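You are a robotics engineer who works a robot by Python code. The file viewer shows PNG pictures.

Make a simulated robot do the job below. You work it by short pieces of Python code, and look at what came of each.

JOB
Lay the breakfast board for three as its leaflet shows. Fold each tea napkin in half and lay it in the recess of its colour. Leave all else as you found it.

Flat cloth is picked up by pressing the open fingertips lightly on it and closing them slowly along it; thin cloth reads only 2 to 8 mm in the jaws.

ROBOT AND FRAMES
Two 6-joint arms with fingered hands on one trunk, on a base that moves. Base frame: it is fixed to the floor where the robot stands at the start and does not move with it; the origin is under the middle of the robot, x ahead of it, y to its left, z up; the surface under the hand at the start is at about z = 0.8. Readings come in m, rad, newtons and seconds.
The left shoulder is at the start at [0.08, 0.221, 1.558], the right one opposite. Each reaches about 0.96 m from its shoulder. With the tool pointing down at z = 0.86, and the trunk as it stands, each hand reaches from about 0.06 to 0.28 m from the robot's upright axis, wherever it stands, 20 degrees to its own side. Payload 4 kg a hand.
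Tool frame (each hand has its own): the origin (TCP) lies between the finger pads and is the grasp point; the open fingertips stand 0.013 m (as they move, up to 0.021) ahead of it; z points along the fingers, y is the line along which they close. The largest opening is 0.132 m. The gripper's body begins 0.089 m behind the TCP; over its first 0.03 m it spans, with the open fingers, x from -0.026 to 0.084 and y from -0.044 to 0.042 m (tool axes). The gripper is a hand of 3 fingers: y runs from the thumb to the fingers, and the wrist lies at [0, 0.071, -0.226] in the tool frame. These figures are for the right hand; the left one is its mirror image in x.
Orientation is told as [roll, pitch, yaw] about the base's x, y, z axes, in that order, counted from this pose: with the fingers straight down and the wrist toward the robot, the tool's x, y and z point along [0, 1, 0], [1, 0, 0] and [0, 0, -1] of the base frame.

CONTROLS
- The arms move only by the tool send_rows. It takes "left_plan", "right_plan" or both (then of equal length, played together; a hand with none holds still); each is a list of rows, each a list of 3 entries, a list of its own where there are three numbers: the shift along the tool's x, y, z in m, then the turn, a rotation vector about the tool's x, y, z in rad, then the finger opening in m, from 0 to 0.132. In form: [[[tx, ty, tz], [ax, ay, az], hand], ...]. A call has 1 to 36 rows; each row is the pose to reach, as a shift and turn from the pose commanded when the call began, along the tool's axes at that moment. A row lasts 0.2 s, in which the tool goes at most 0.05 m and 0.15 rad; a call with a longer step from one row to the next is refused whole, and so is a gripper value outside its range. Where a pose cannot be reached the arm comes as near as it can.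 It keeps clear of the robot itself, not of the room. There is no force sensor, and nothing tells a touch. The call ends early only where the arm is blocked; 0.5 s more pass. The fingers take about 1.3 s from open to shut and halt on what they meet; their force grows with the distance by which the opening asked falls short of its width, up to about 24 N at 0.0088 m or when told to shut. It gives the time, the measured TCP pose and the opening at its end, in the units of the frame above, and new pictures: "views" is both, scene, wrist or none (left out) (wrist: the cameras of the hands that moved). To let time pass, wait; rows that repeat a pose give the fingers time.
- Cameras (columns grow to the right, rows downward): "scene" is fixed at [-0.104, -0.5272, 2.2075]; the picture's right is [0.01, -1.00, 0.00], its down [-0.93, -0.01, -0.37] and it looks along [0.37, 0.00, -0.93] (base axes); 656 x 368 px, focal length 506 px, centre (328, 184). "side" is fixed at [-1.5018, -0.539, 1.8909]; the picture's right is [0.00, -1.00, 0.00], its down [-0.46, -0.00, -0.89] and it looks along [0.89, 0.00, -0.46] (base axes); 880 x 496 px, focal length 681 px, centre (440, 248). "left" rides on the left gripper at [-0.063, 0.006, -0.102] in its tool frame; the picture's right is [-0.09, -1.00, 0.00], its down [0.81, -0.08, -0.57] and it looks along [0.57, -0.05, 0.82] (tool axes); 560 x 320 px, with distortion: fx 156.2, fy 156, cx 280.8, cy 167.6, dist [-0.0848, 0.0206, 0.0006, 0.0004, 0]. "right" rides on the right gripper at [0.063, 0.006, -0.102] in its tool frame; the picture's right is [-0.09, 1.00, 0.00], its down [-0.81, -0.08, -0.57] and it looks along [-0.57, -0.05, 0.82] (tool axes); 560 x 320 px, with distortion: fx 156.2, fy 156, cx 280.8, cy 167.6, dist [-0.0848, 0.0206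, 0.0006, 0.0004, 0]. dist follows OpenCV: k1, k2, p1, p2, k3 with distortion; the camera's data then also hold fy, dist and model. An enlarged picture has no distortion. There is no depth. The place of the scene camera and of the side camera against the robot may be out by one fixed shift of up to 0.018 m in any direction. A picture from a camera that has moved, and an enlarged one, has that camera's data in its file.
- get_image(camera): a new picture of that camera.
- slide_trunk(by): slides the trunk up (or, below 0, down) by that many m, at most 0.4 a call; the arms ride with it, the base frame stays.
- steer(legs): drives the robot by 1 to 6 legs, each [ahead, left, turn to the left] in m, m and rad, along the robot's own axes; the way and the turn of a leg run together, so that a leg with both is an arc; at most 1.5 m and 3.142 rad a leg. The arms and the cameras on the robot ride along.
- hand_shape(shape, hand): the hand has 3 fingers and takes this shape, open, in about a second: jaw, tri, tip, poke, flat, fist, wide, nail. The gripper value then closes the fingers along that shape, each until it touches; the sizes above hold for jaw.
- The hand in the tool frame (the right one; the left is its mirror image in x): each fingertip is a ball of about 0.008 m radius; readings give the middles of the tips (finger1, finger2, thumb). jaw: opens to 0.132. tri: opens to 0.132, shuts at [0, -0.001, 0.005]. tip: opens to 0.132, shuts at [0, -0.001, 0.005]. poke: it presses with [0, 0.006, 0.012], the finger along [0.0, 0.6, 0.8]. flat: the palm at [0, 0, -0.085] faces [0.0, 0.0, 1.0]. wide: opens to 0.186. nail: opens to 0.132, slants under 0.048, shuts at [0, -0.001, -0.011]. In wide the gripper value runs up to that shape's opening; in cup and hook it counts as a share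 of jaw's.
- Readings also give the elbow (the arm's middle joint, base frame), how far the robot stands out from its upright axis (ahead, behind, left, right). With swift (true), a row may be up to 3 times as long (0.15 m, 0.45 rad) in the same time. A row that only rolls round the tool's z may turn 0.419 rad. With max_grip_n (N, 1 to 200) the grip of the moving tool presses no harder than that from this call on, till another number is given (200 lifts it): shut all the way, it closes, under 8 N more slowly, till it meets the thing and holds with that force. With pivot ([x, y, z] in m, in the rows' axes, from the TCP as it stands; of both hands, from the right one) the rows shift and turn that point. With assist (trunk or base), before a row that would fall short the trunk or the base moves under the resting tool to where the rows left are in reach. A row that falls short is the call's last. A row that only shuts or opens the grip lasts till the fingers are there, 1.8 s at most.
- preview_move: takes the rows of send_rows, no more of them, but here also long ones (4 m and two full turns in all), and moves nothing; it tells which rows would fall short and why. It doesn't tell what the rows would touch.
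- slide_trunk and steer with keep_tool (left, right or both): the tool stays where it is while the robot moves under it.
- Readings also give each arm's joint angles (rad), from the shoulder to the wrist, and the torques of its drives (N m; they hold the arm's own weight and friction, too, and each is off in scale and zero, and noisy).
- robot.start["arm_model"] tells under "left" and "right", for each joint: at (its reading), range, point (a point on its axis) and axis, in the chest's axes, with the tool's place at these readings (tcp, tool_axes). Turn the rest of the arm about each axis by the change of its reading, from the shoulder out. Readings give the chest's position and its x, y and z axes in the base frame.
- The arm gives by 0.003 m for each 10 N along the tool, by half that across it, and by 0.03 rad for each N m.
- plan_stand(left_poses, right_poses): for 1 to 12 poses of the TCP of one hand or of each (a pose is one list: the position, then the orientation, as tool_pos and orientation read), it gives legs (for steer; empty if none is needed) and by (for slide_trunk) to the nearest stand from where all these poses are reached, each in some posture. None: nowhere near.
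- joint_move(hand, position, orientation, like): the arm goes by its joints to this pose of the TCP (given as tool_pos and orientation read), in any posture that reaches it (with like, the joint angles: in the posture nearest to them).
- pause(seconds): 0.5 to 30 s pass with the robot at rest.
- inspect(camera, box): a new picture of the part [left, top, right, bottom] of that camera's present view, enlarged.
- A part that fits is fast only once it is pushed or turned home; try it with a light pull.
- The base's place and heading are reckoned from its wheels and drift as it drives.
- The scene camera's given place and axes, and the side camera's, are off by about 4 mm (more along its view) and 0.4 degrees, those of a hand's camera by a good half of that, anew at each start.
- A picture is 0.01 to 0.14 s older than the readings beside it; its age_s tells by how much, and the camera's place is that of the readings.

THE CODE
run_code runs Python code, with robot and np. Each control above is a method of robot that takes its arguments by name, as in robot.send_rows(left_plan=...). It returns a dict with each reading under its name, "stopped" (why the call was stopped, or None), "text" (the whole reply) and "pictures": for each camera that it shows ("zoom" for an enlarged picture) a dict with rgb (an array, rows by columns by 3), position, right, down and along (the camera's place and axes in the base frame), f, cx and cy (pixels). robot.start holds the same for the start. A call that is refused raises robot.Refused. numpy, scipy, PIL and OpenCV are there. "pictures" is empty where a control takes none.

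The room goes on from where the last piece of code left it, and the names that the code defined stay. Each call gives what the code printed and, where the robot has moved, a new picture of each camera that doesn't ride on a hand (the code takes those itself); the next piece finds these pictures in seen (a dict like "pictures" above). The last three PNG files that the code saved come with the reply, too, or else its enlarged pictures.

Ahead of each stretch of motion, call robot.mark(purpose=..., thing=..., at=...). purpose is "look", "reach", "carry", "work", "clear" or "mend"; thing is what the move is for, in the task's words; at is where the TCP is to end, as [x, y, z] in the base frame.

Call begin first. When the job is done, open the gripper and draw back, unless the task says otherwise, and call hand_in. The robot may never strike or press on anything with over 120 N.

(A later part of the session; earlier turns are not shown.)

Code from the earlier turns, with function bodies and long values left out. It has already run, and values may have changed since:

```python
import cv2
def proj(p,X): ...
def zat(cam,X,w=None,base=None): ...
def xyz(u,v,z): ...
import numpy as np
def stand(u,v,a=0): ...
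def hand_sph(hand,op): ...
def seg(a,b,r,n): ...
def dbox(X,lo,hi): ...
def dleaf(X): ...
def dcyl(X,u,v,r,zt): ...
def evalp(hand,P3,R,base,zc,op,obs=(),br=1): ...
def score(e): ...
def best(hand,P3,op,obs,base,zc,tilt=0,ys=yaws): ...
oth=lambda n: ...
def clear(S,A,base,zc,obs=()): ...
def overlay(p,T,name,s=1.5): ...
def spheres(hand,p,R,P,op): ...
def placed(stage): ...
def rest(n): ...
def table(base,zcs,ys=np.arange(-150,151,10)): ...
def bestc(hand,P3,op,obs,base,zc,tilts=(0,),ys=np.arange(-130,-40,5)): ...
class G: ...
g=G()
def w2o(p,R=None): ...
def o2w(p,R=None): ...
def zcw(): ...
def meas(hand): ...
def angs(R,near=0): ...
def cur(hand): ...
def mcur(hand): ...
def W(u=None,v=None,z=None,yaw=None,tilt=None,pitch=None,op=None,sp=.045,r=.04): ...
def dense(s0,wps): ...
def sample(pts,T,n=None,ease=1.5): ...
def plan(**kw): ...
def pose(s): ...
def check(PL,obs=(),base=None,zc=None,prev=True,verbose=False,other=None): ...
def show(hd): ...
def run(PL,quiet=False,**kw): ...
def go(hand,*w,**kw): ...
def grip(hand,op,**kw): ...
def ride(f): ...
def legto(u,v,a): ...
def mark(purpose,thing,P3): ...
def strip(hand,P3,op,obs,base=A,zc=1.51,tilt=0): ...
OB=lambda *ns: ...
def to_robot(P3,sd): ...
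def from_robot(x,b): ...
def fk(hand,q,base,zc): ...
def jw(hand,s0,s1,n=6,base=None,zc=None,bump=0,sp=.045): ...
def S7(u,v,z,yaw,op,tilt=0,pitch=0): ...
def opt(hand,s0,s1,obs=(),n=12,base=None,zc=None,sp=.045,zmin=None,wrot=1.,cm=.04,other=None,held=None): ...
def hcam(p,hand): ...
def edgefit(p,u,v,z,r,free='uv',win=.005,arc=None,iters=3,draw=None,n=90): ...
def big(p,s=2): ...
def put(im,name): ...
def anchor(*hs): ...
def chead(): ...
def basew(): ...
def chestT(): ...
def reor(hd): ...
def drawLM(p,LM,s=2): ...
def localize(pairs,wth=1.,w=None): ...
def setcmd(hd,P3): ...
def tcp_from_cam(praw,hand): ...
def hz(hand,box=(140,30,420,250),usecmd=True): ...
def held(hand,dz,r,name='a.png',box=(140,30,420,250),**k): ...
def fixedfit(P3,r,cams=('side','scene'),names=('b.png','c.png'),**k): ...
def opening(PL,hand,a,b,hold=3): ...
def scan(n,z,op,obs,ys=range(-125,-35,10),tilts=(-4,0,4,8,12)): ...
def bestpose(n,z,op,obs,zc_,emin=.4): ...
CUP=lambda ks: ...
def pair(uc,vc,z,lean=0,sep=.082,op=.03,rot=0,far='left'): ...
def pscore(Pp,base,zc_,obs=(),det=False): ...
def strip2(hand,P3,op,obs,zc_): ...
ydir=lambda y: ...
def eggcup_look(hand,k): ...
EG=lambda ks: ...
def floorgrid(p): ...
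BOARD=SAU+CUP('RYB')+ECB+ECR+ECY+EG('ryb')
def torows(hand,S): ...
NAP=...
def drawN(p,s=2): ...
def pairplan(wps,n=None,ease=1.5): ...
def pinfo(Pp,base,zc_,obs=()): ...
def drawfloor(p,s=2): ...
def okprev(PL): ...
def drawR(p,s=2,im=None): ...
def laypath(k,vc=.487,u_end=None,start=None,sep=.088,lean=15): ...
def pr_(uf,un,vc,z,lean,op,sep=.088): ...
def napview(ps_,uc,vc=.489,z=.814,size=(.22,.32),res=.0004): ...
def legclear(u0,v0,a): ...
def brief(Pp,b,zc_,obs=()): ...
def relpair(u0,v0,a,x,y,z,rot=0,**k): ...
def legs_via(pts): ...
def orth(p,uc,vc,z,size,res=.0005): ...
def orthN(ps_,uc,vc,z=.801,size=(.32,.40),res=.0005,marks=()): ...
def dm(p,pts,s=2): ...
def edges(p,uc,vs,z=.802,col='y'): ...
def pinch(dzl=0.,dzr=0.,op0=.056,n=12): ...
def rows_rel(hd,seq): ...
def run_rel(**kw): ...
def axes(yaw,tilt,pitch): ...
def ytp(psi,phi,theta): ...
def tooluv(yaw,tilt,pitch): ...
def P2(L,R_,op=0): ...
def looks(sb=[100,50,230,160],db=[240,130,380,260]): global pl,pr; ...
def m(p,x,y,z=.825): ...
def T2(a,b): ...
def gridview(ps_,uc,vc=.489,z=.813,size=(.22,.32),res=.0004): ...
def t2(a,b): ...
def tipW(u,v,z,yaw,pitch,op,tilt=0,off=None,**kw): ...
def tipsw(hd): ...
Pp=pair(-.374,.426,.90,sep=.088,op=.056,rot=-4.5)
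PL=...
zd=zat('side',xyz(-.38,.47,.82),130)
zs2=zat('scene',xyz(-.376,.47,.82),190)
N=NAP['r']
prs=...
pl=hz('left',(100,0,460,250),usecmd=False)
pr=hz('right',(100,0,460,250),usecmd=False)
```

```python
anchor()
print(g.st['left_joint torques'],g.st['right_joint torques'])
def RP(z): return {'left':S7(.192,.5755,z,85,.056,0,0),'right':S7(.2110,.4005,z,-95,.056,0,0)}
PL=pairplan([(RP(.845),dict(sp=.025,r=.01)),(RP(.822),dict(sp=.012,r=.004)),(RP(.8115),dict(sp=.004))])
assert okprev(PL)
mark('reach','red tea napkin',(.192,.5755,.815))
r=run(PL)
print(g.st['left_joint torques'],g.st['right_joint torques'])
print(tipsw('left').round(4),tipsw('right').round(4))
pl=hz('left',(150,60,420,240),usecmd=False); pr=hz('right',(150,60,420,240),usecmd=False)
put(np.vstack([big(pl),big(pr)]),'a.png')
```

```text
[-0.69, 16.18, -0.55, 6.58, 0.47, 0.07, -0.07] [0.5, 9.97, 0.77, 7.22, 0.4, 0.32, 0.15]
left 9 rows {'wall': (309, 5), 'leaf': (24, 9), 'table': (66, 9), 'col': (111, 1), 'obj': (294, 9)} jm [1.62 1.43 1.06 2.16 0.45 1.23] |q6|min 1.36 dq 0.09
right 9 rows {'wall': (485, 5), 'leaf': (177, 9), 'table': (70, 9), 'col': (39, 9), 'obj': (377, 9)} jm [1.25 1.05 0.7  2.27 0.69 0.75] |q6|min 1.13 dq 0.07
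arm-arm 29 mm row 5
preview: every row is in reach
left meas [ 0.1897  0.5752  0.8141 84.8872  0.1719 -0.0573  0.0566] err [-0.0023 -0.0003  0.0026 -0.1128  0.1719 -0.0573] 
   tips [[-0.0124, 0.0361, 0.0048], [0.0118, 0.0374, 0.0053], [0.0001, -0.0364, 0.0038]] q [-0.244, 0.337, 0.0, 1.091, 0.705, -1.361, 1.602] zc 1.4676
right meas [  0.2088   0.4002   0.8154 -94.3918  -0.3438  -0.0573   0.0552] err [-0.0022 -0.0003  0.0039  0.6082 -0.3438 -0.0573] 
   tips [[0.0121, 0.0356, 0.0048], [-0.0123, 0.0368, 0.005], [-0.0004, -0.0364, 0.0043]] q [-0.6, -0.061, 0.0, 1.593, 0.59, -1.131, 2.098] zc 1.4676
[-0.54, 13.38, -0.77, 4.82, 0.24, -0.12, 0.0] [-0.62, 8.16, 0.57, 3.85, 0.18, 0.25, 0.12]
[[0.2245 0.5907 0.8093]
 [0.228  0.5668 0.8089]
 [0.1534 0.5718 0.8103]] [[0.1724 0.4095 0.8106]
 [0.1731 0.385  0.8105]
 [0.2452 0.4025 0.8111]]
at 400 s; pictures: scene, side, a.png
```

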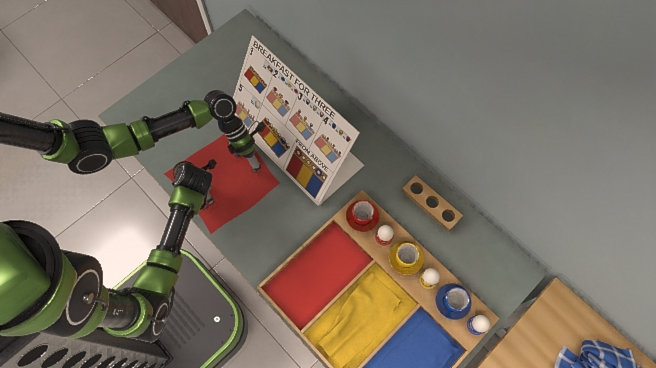

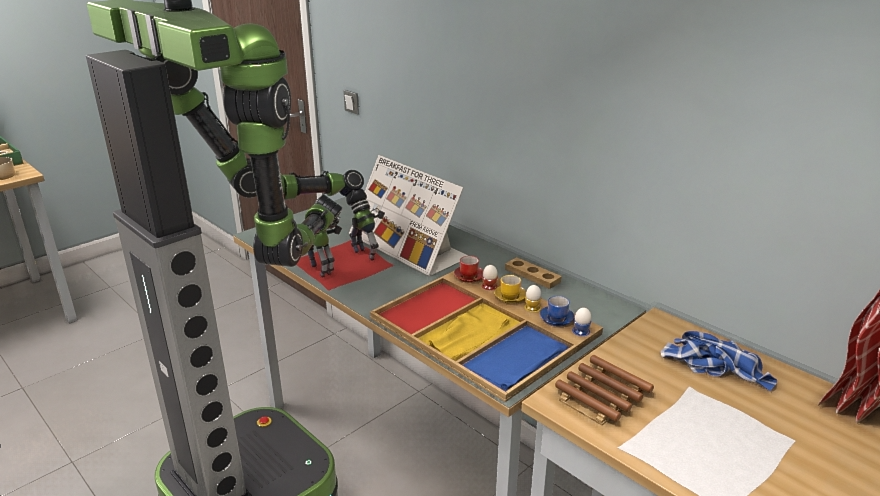

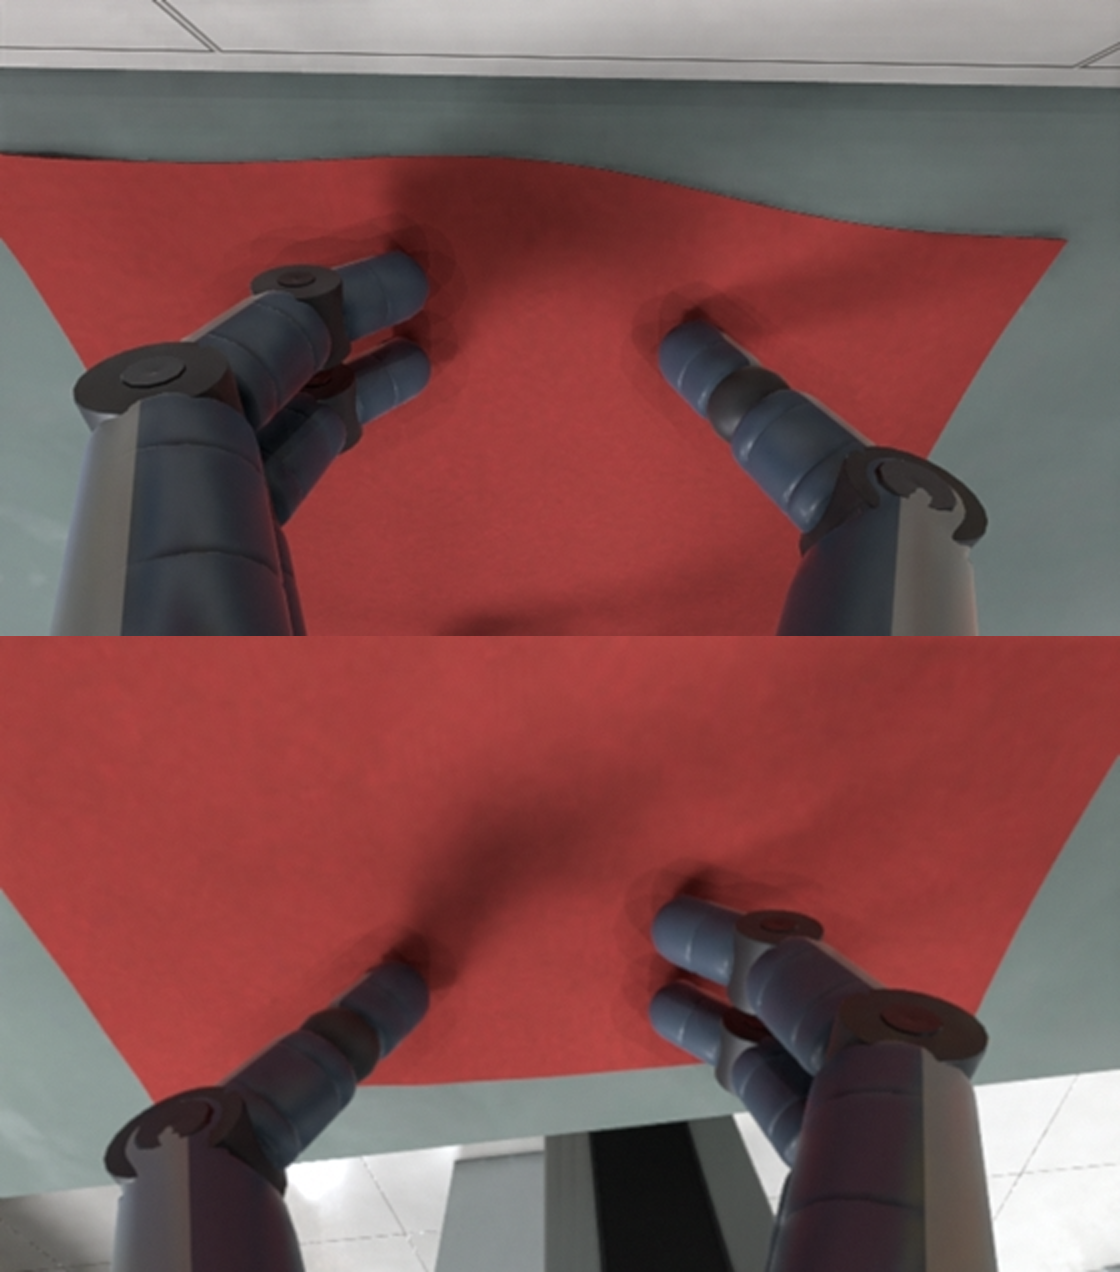

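```python
mark('work','red tea napkin: pinch its midline',(.19,.575,.814))
r=pinch(dzl=.001,dzr=0.)
print(mcur('left'),mcur('right'),g.st['left_joint torques'],g.st['right_joint torques'])
pl=hz('left',(150,60,420,240),usecmd=False); pr=hz('right',(150,60,420,240),usecmd=False)
put(np.vstack([big(pl),big(pr)]),'a.png')
zd=zat('side',xyz(.2,.48,.82),120); put(big(zd,1),'b.png')
```

```text
None 0.0 0.0017 [[-0.011, 0.0033, 0.0058], [0.0118, 0.0026, 0.0059], [0.0006, -0.003, 0.0045]] [[0.0118, 0.0054, 0.0026], [-0.0123, 0.0035, 0.0013], [-0.0003, -0.0016, 0.0]]
[ 0.1904  0.5747  0.8155 84.887   0.2865 -0.      0.    ] [  0.21     0.3997   0.8112 -94.3911  -0.3438   0.0573   0.0017] [-0.31, 12.22, -0.48, 3.73, -0.15, 0.44, -0.28] [-0.15, 9.14, 0.62, 5.13, 0.1, -0.09, 0.1]
at 406 s; pictures: scene, side, a.png, b.png
```

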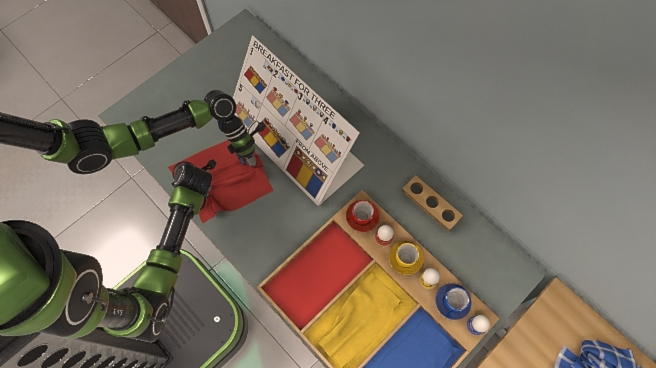

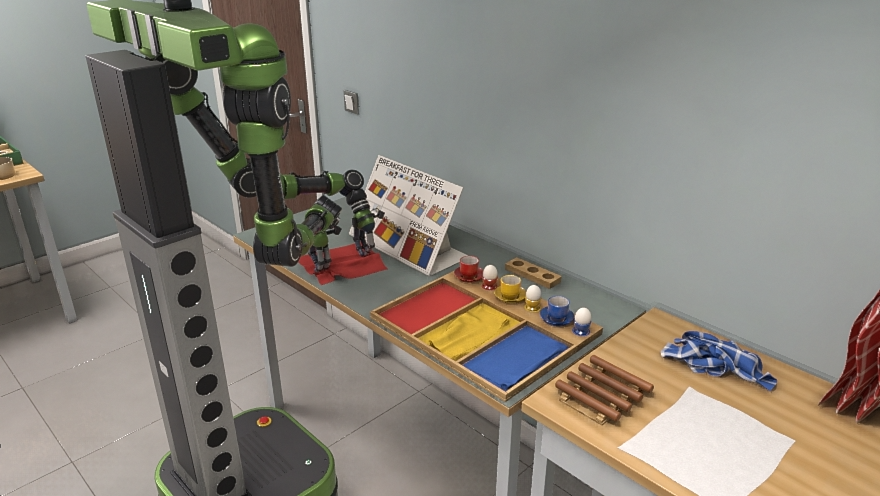

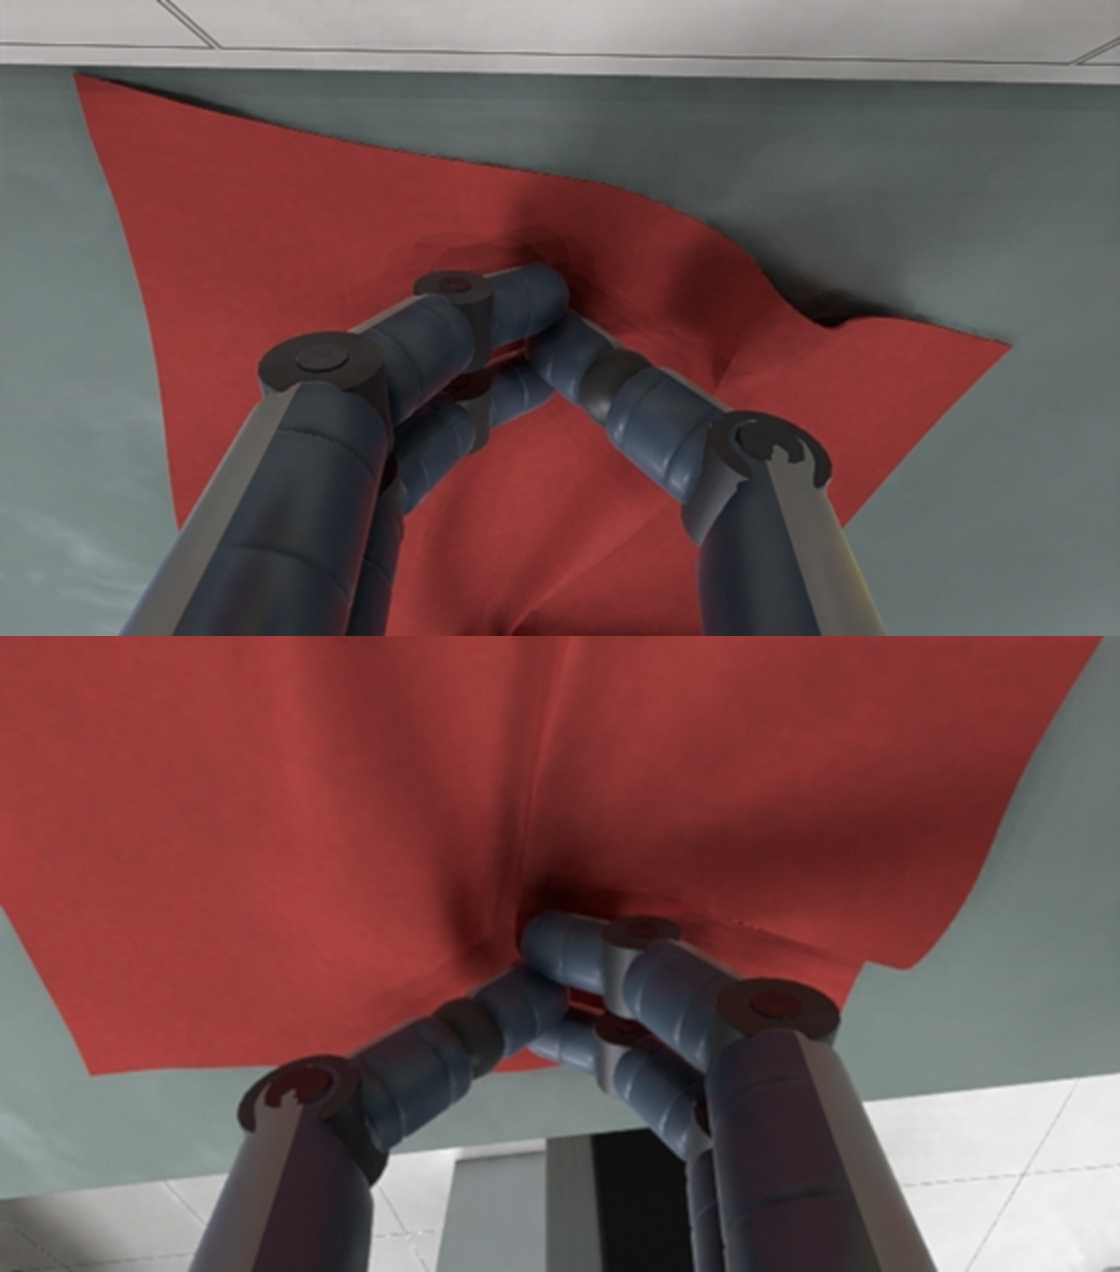

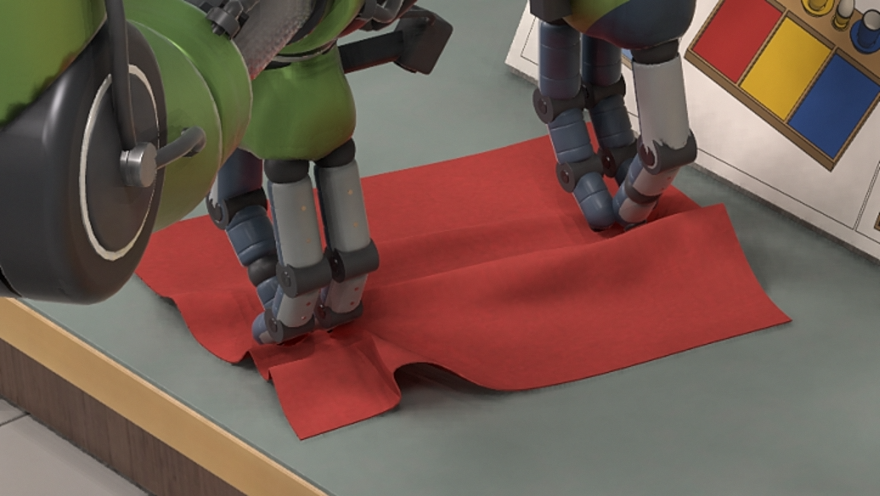

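```python
mark('mend','red tea napkin: spread it flat again',(.19,.575,.814))
ops=[.004,.01,.017,.024,.031,.038,.045,.051,.056]
r=run_rel(left=[(0,0,.0005,o) for o in ops],right=[(0,0,0,o) for o in ops])
print(tipsw('left').round(4),tipsw('right').round(4))
pl=hz('left',(100,30,460,260),usecmd=False); pr=hz('right',(100,30,460,260),usecmd=False)
put(np.vstack([big(pl),big(pr)]),'a.png')
zd=zat('side',xyz(.2,.48,.82),120); put(big(zd,1),'b.png')
```

```text
left [ 0.1909  0.5757  0.8132 85.004   0.3438 -0.4011  0.0529] [-1.45, 13.4, -0.6, 4.58, 1.05, 0.0, -0.18]
right [  0.2091   0.4002   0.814  -94.2223  -0.4584  -0.3438   0.0531] [-0.8, 8.74, 0.47, 4.81, 1.36, 0.6, 0.35]
[[0.2255 0.59   0.8097]
 [0.226  0.5662 0.8086]
 [0.1571 0.5729 0.8099]] [[0.1731 0.4095 0.809 ]
 [0.1731 0.3854 0.81  ]
 [0.2412 0.403  0.8107]]
at 413 s; pictures: scene, side, a.png, b.png
```

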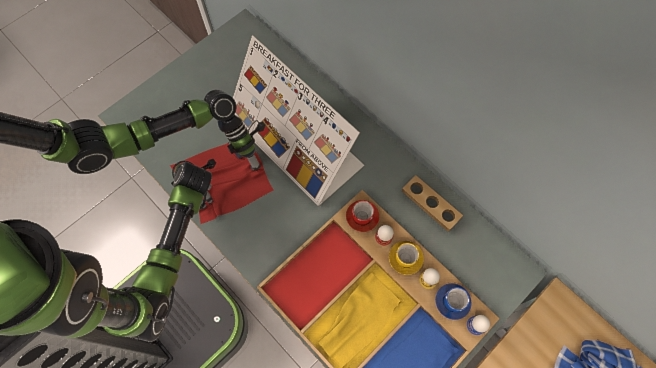

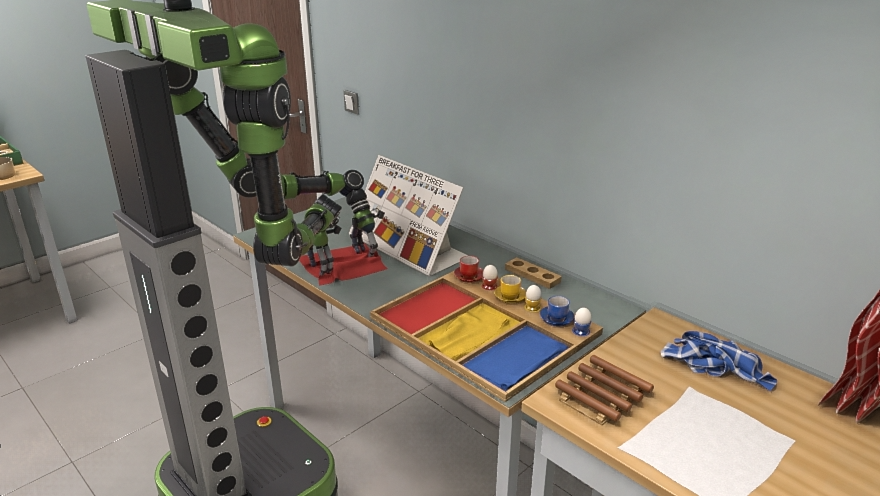

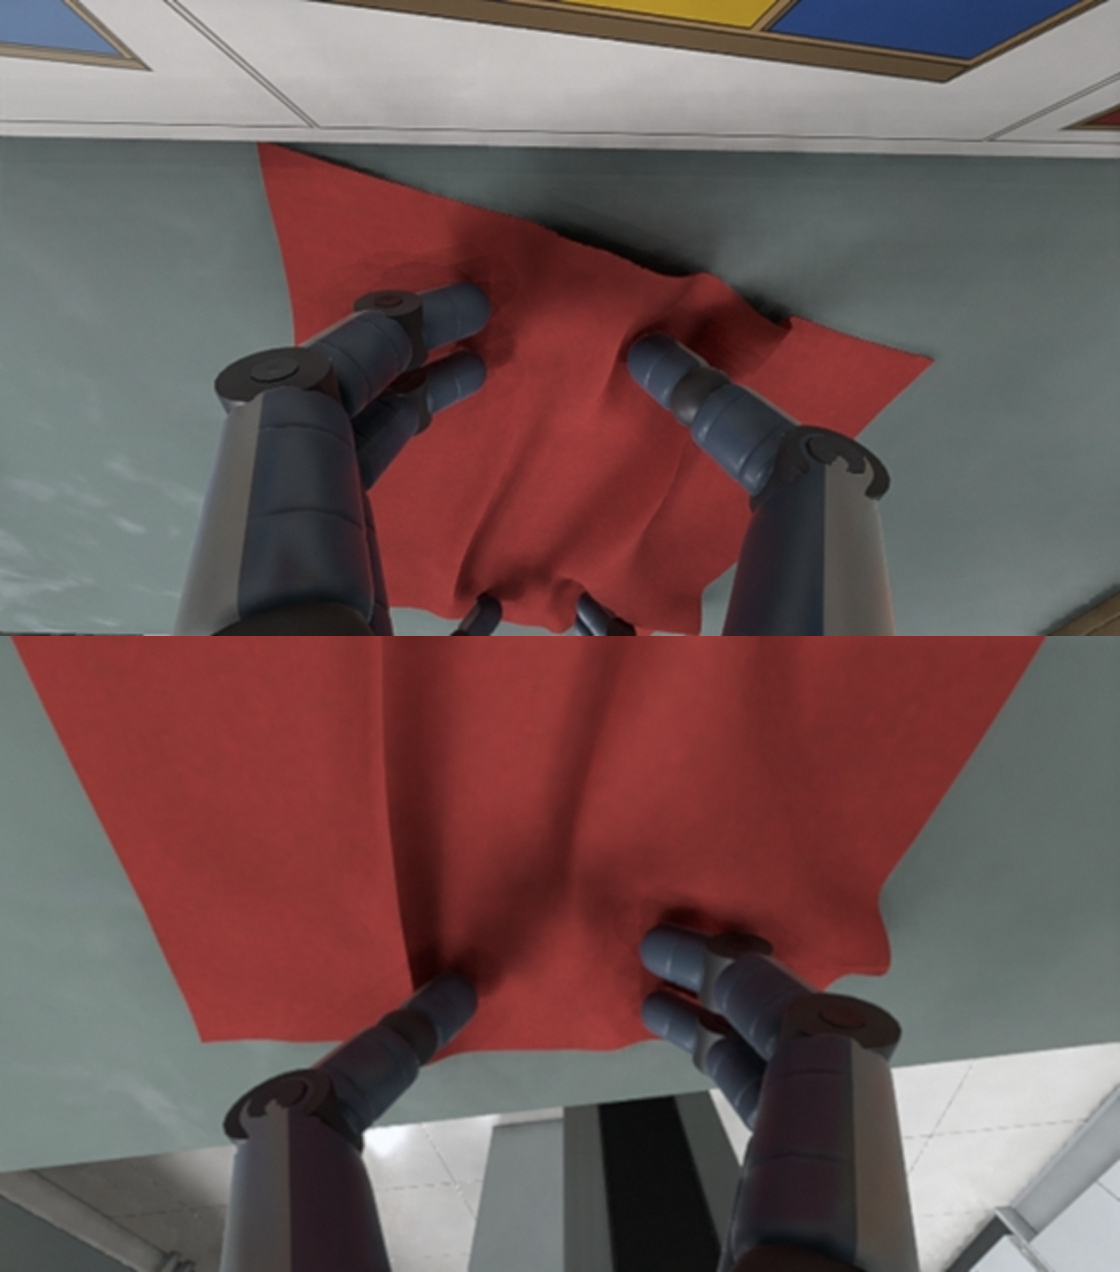

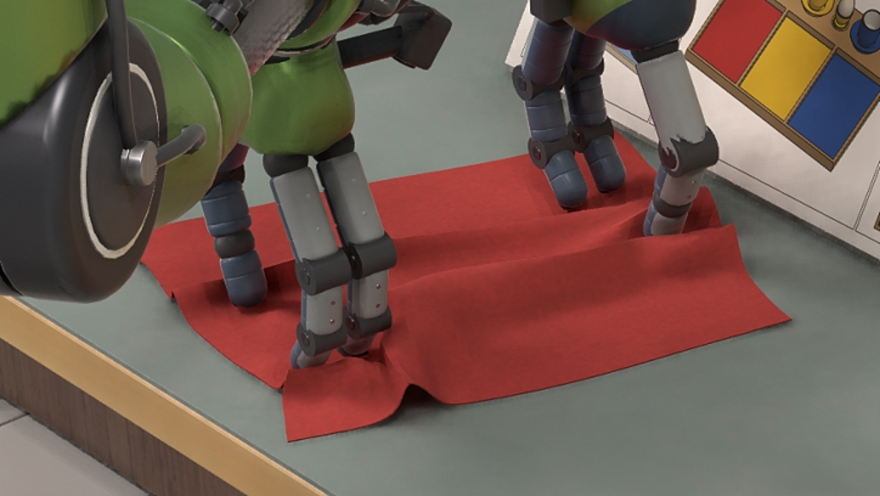

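```python
mark('mend','red tea napkin: lift off to see it',(.19,.57,.87))
r=run_rel(left=[(0,0,.01,.056),(0,-.002,.035,.056),(0,-.005,.06,.056)],right=[(0,0,.01,.056),(0,0,.035,.056),(0,0,.06,.056)])
pl=hz('left',(100,0,460,250),usecmd=False); pr=hz('right',(100,0,460,250),usecmd=False)
put(np.vstack([big(pl),big(pr)]),'a.png')
zd=zat('side',xyz(.2,.48,.82),120); put(big(zd,1),'b.png')
zs2=zat('scene',xyz(.2,.48,.80),150)
put(gridview([zs2,pl,pr],.205,.49,.801,(.30,.32),.00055),'c.png')
```

```text
left [ 0.1901  0.5695  0.8715 84.9443  0.5157 -0.      0.0559] [-0.02, 15.95, -0.48, 6.92, 0.43, 0.02, -0.07]
right [  0.2113   0.4009   0.8715 -94.2778  -0.4584  -0.1146   0.056 ] [-0.65, 11.74, 0.48, 6.84, 0.36, 0.36, 0.19]
at 415 s; pictures: scene, side, a.png, b.png, c.png
```

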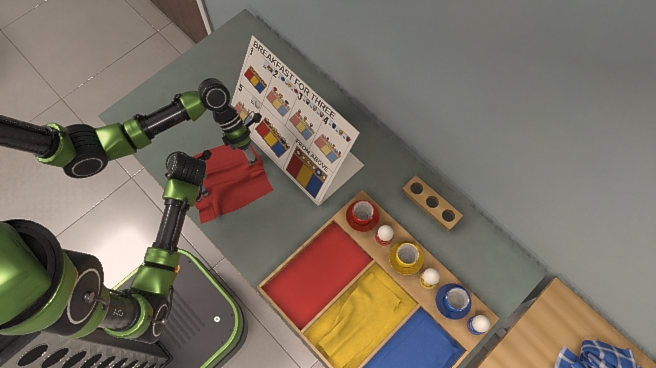

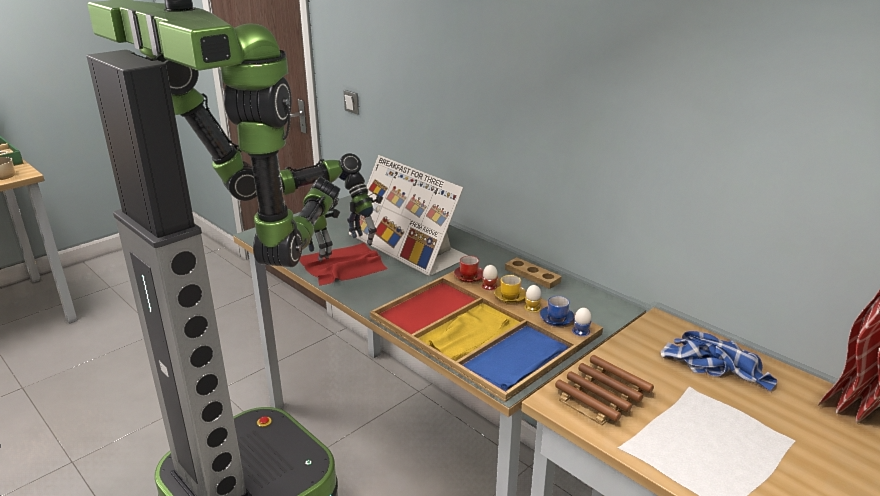

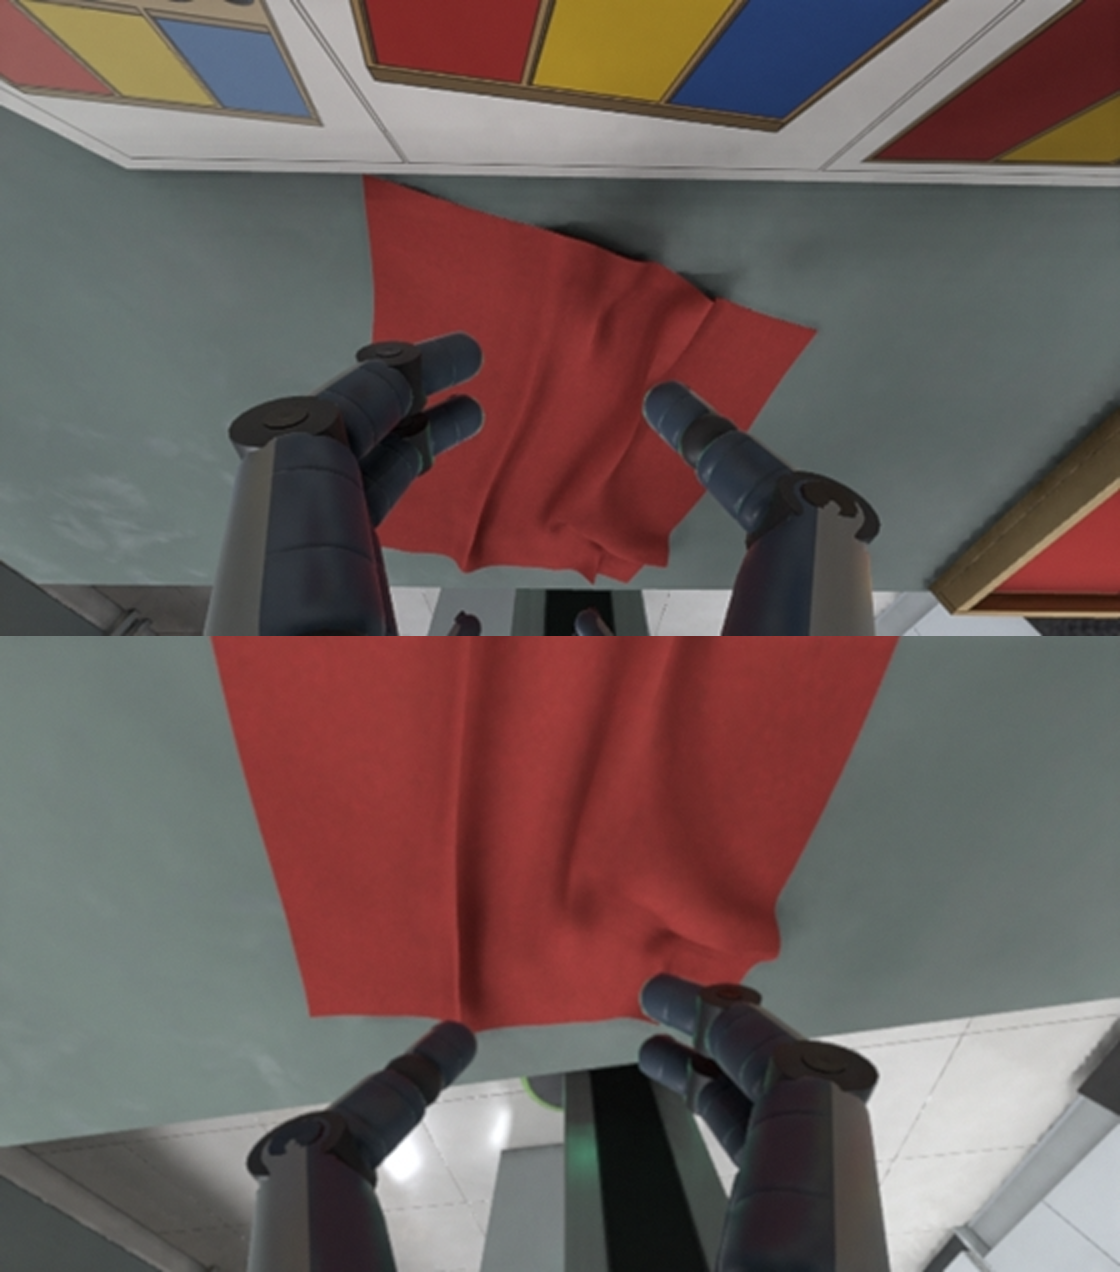

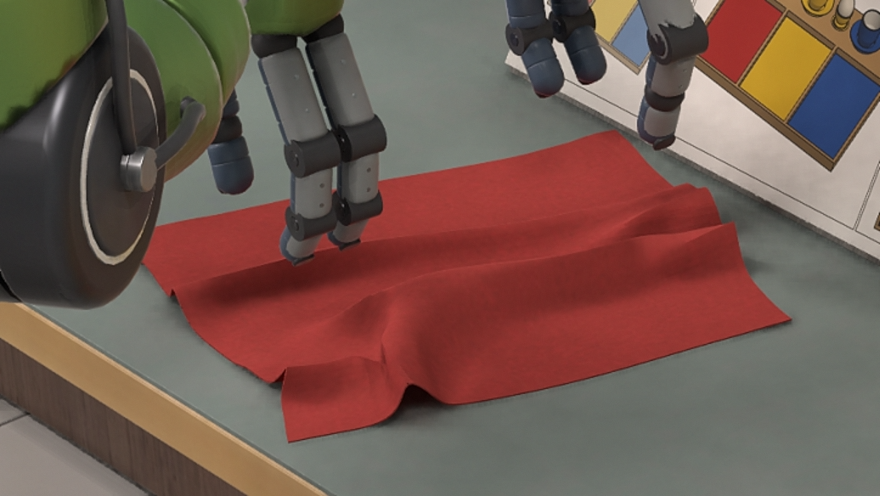

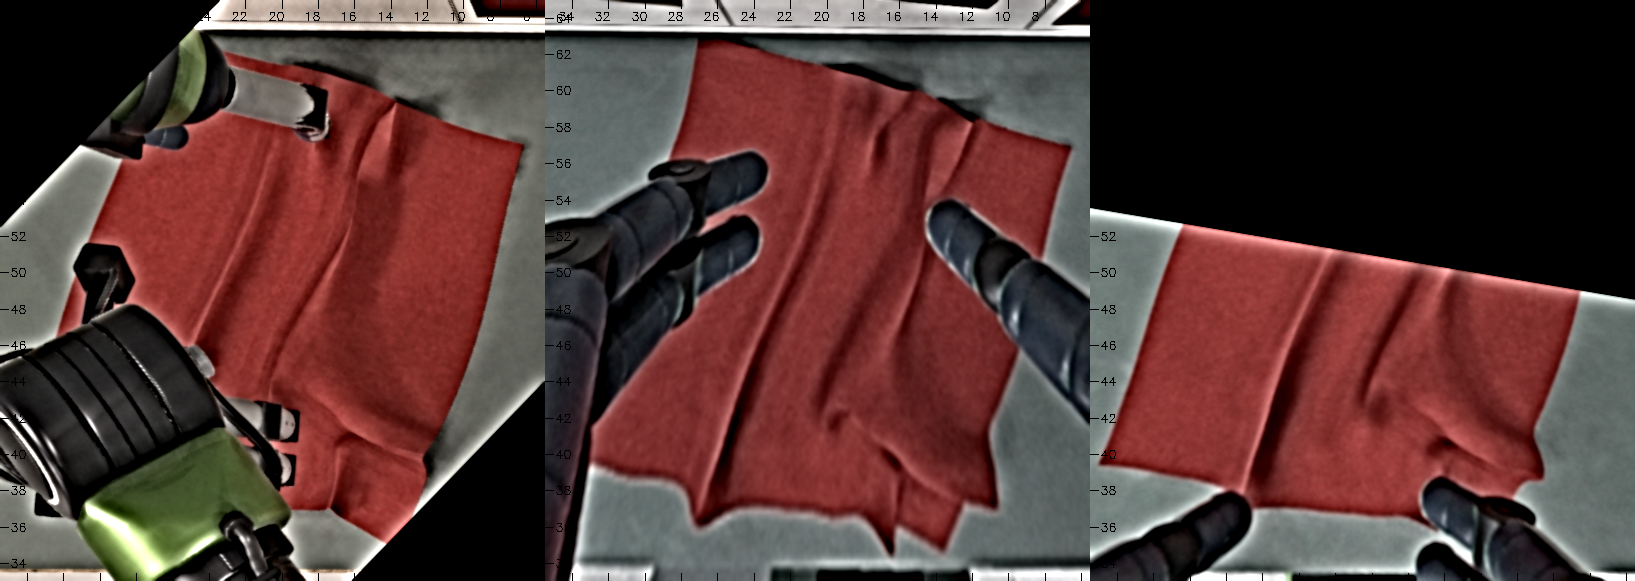

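```python
pts={'Lf':(.243,.579),'Lt':(.114,.542),'Rt':(.299,.415),'Rf1':(.152,.364),'Rf2':(.145,.387)}
def dots(p,s,pts,z=.802):
    im=big(p,s)
    for k,q in pts.items():
        w=proj(p,xyz(*q,z))*s
        if abs(w).max()<3000: cv2.drawMarker(im,(int(w[0]),int(w[1])),(0,255,255),cv2.MARKER_CROSS,11,1)
    return im
zs=zat('scene',xyz(.16,.46,.80),110)
put(dots(zs,2,pts),'a.png'); put(dots(zd,1,pts),'b.png'); put(np.vstack([dots(pl,2,pts),dots(pr,2,pts)]),'c.png')
b=basew()
for z in [.87,.812]:
    print(brief({'left':S7(.1785,.5605,z,74,.118,0,0),'right':S7(.224,.395,z,-105,.132,0,0)},b,zcw(),BOARD),
          brief({'left':S7(.199,.572,z,86,.132,0,0),'right':S7(.199,.389,z,-95.5,.132,0,0)},b,zcw(),BOARD))
```

```text
s40 aa24 el1.30/1.79 s35 aa38 el1.33/1.82
s32 aa24 el1.08/1.61 s27 aa38 el1.12/1.64
at 415 s; pictures: a.png, b.png, c.png
```

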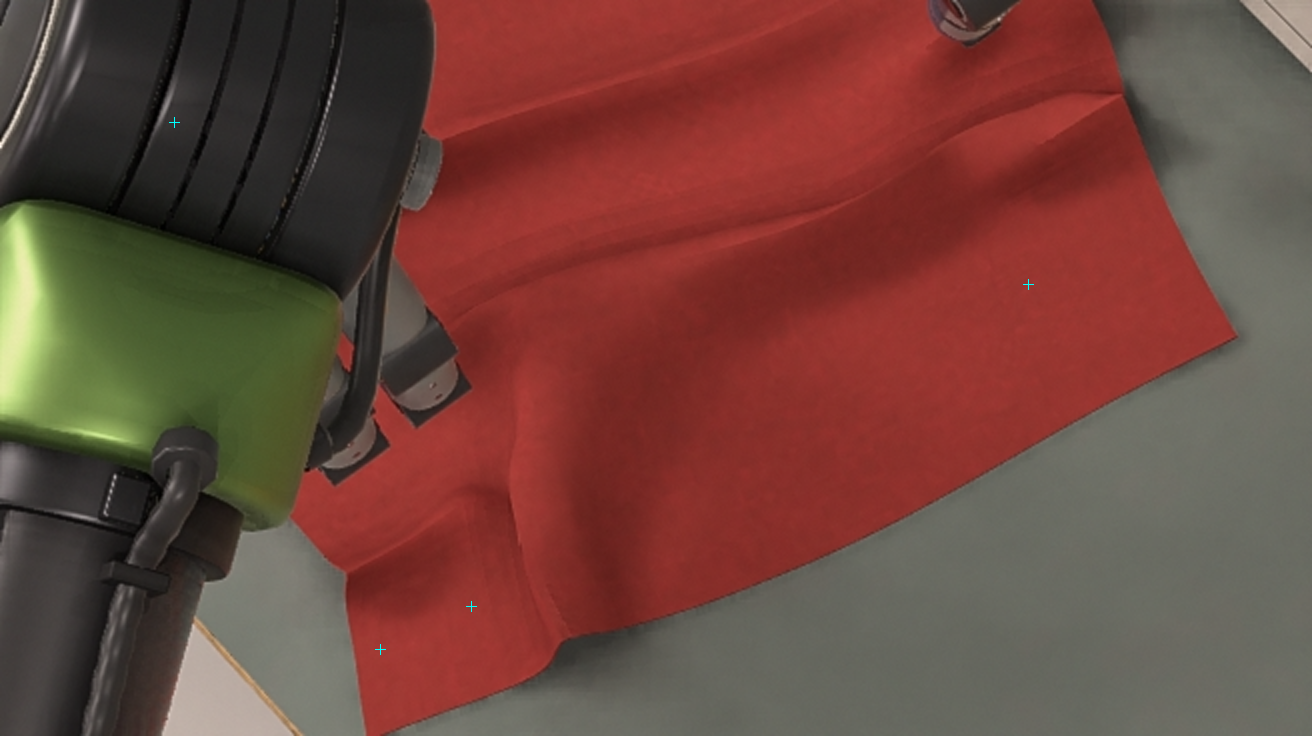

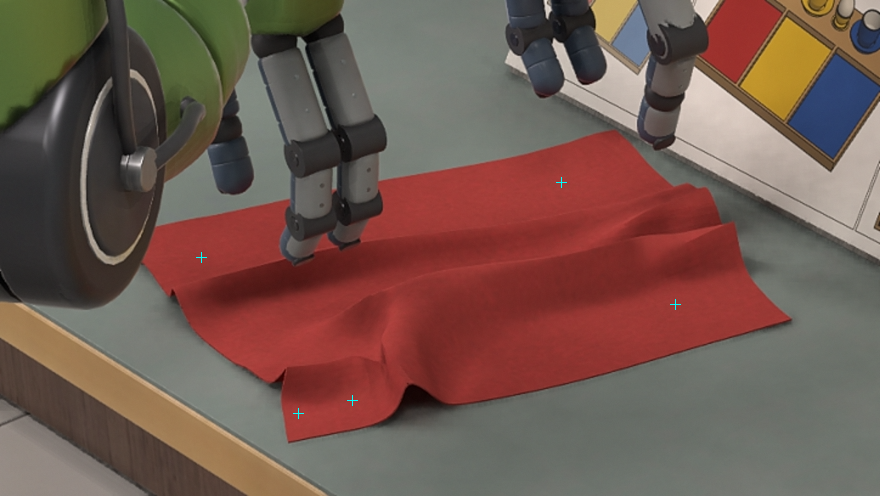

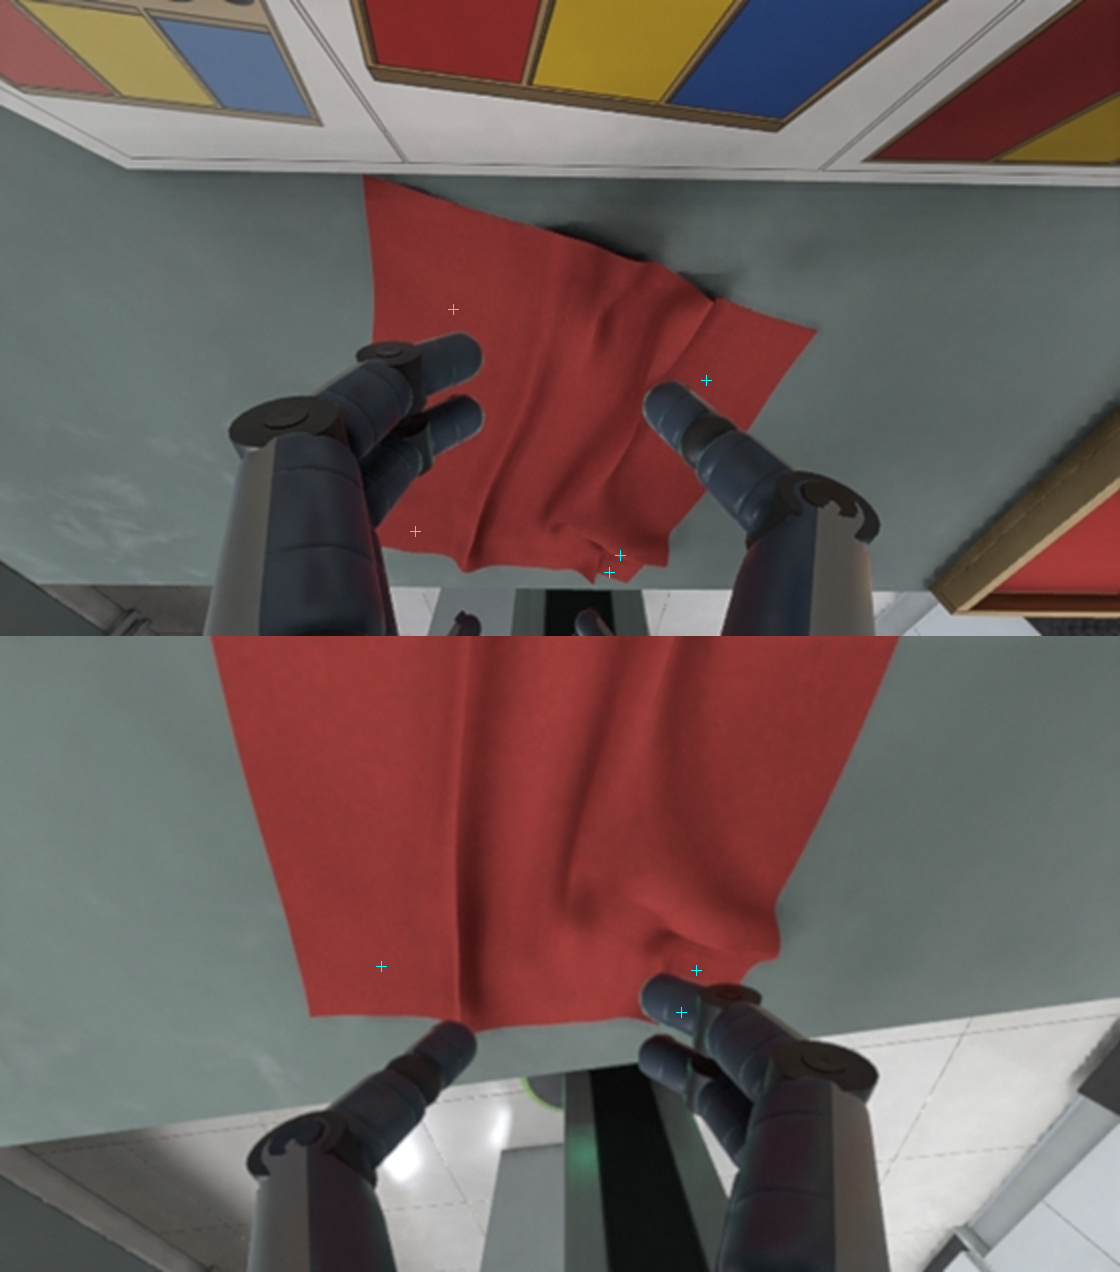

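```python
mark('mend','red tea napkin: stretch it flat',(.224,.396,.845))
r=robot.hand_shape(shape='wide',hand='right'); g.st=r; g.op['right']=r['right_opening']
print(r['right_opening'],r['right_fingertips'])
anchor()
PL=plan(left=[W(.179,.561,.842,74,0,-.6,.099,sp=.012)],right=[W(.224,.396,.842,-104.5,0,-.4,.139,sp=.012)])
print(np.array(PL['right']).round(3))
assert okprev(PL)
r=run(PL)
print(tipsw('left').round(4),tipsw('right').round(4))
```

```text
0.1845 [[0.0118, 0.0998, -0.0111], [-0.0118, 0.0993, -0.0109], [0.0006, -0.1022, -0.0141]]
[[   0.213    0.4      0.869  -95.905    0.      -0.038    0.18 ]
 [   0.216    0.399    0.861  -98.393    0.      -0.143    0.168]
 [   0.219    0.398    0.853 -101.107    0.      -0.257    0.155]
 [   0.223    0.396    0.845 -103.595    0.      -0.362    0.143]
 [   0.224    0.396    0.842 -104.5      0.      -0.4      0.139]]
left 5 rows {'wall': (316, 1), 'leaf': (39, 1), 'table': (97, 5), 'col': (113, 1), 'obj': (282, 5)} jm [1.59 1.44 1.17 2.17 0.47 1.29] |q6|min 1.51 dq 0.05
right 5 rows {'wall': (485, 1), 'leaf': (198, 5), 'table': (106, 5), 'col': (39, 5), 'obj': (358, 1)} jm [1.21 1.07 0.79 2.32 0.76 0.62] |q6|min 1.09 dq 0.05
arm-arm 22 mm row 1
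preview: every row is in reach
left meas [ 0.1799  0.5612  0.8418 74.0049  0.4583 -0.5157  0.0972] err [ 0.0009  0.0002 -0.0002  0.0049  0.4583  0.0843] 
   tips [[-0.0127, 0.056, 0.0049], [0.0121, 0.0568, 0.0052], [-0.0001, -0.0577, 0.0039]] q [-0.274, 0.325, 0.0, 1.196, 0.689, -1.536, 1.539] zc 1.4687
right meas [   0.2232    0.3953    0.8417 -104.0786   -0.5156   -0.4584    0.132 ] err [-0.0008 -0.0007 -0.0003  0.4214 -0.5156 -0.0584] 
   tips [[0.0125, 0.0739, 0.0057], [-0.0111, 0.0742, 0.0055], [0.0, -0.0754, 0.0043]] q [-0.668, -0.079, 0.0, 1.693, 0.463, -1.087, 2.379] zc 1.4687
[[0.2303 0.5888 0.8373]
 [0.2379 0.5652 0.8372]
 [0.1245 0.5453 0.8374]] [[0.1485 0.3894 0.8365]
 [0.1539 0.3664 0.8369]
 [0.2963 0.4136 0.8368]]
at 418 s; pictures: scene, side
```

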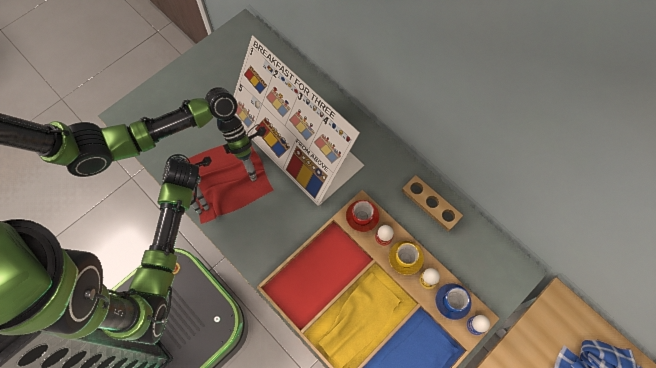

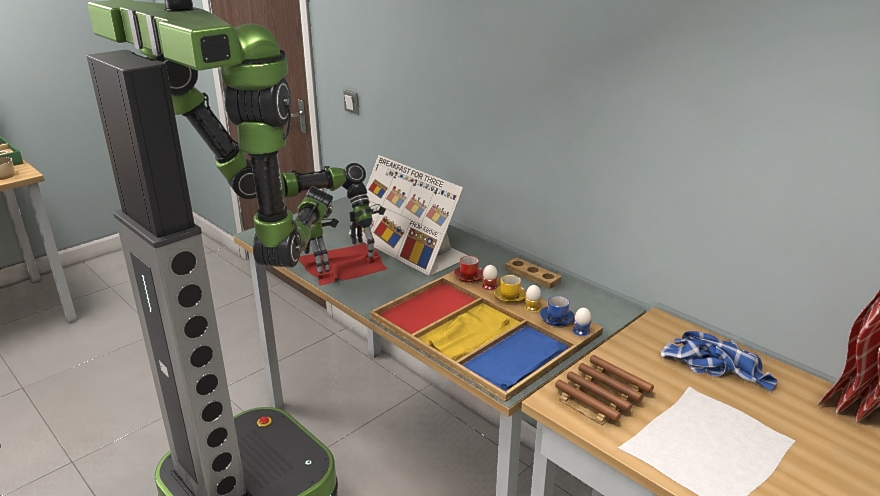

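```python
_torows0=torows
def torows(hand,S):
    rows=_torows0(hand,S)
    if g.st[hand+'_shape']=='wide':
        for rw,s in zip(rows,S): rw[2]=float(np.clip(s[6],0,.186))
    return rows
print(g.st['right_shape'])
anchor()
PL=plan(left=[W(.179,.561,.822,74,0,-.6,.099,sp=.01,r=.003),W(.179,.561,.8115,74,0,-.6,.099,sp=.004)],
        right=[W(.2235,.396,.820,-104.5,0,-.5,.137,sp=.01,r=.003),W(.2235,.396,.8108,-104.5,0,-.5,.137,sp=.004)])
assert okprev(PL)
r=run(PL)
print(tipsw('left').round(4),tipsw('right').round(4)); print(g.st['left_joint torques'],g.st['right_joint torques'])
pl=hz('left',(100,30,460,260),usecmd=False); pr=hz('right',(100,30,460,260),usecmd=False)
put(np.vstack([big(pl),big(pr)]),'a.png')
zd=zat('side',xyz(.2,.48,.82),120); put(big(zd,1),'b.png')
```

```text
wide
left 6 rows {'wall': (325, 1), 'leaf': (34, 6), 'table': (66, 6), 'col': (117, 1), 'obj': (282, 6)} jm [1.59 1.48 1.05 2.17 0.48 1.47] |q6|min 1.46 dq 0.03
right 6 rows {'wall': (492, 4), 'leaf': (182, 6), 'table': (74, 6), 'col': (39, 6), 'obj': (384, 6)} jm [1.21 1.07 0.87 2.38 0.93 0.63] |q6|min 1.01 dq 0.03
arm-arm 24 mm row 3
preview: every row is in reach
left meas [ 0.1783  0.5614  0.8143 74.0034  0.2865 -0.5157  0.0973] err [-0.0007  0.0004  0.0028  0.0034  0.2865  0.0843] 
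   tips [[-0.0127, 0.056, 0.0049], [0.0121, 0.0568, 0.0052], [-0.0001, -0.0577, 0.0039]] q [-0.274, 0.347, 0.0, 1.077, 0.695, -1.461, 1.477] zc 1.4687
right meas [   0.2237    0.3962    0.8115 -104.0776   -0.5157   -0.3438    0.1398] err [ 0.0002  0.0002  0.0007  0.4224 -0.5157  0.1562] 
   tips [[0.012, 0.0766, 0.003], [-0.0121, 0.0771, 0.0035], [0.0, -0.0777, 0.0016]] q [-0.667, -0.068, 0.0, 1.595, 0.489, -1.009, 2.328] zc 1.4687
[[0.2287 0.589  0.8098]
 [0.2363 0.5654 0.8097]
 [0.1228 0.5456 0.8099]] [[0.1465 0.3892 0.8089]
 [0.1519 0.3657 0.8086]
 [0.2991 0.4151 0.8094]]
[0.53, 15.69, -0.51, 5.36, 0.15, 0.19, -0.25] [0.1, 9.41, 0.59, 6.5, 0.28, 0.38, 0.1]
at 420 s; pictures: scene, side, a.png, b.png
```

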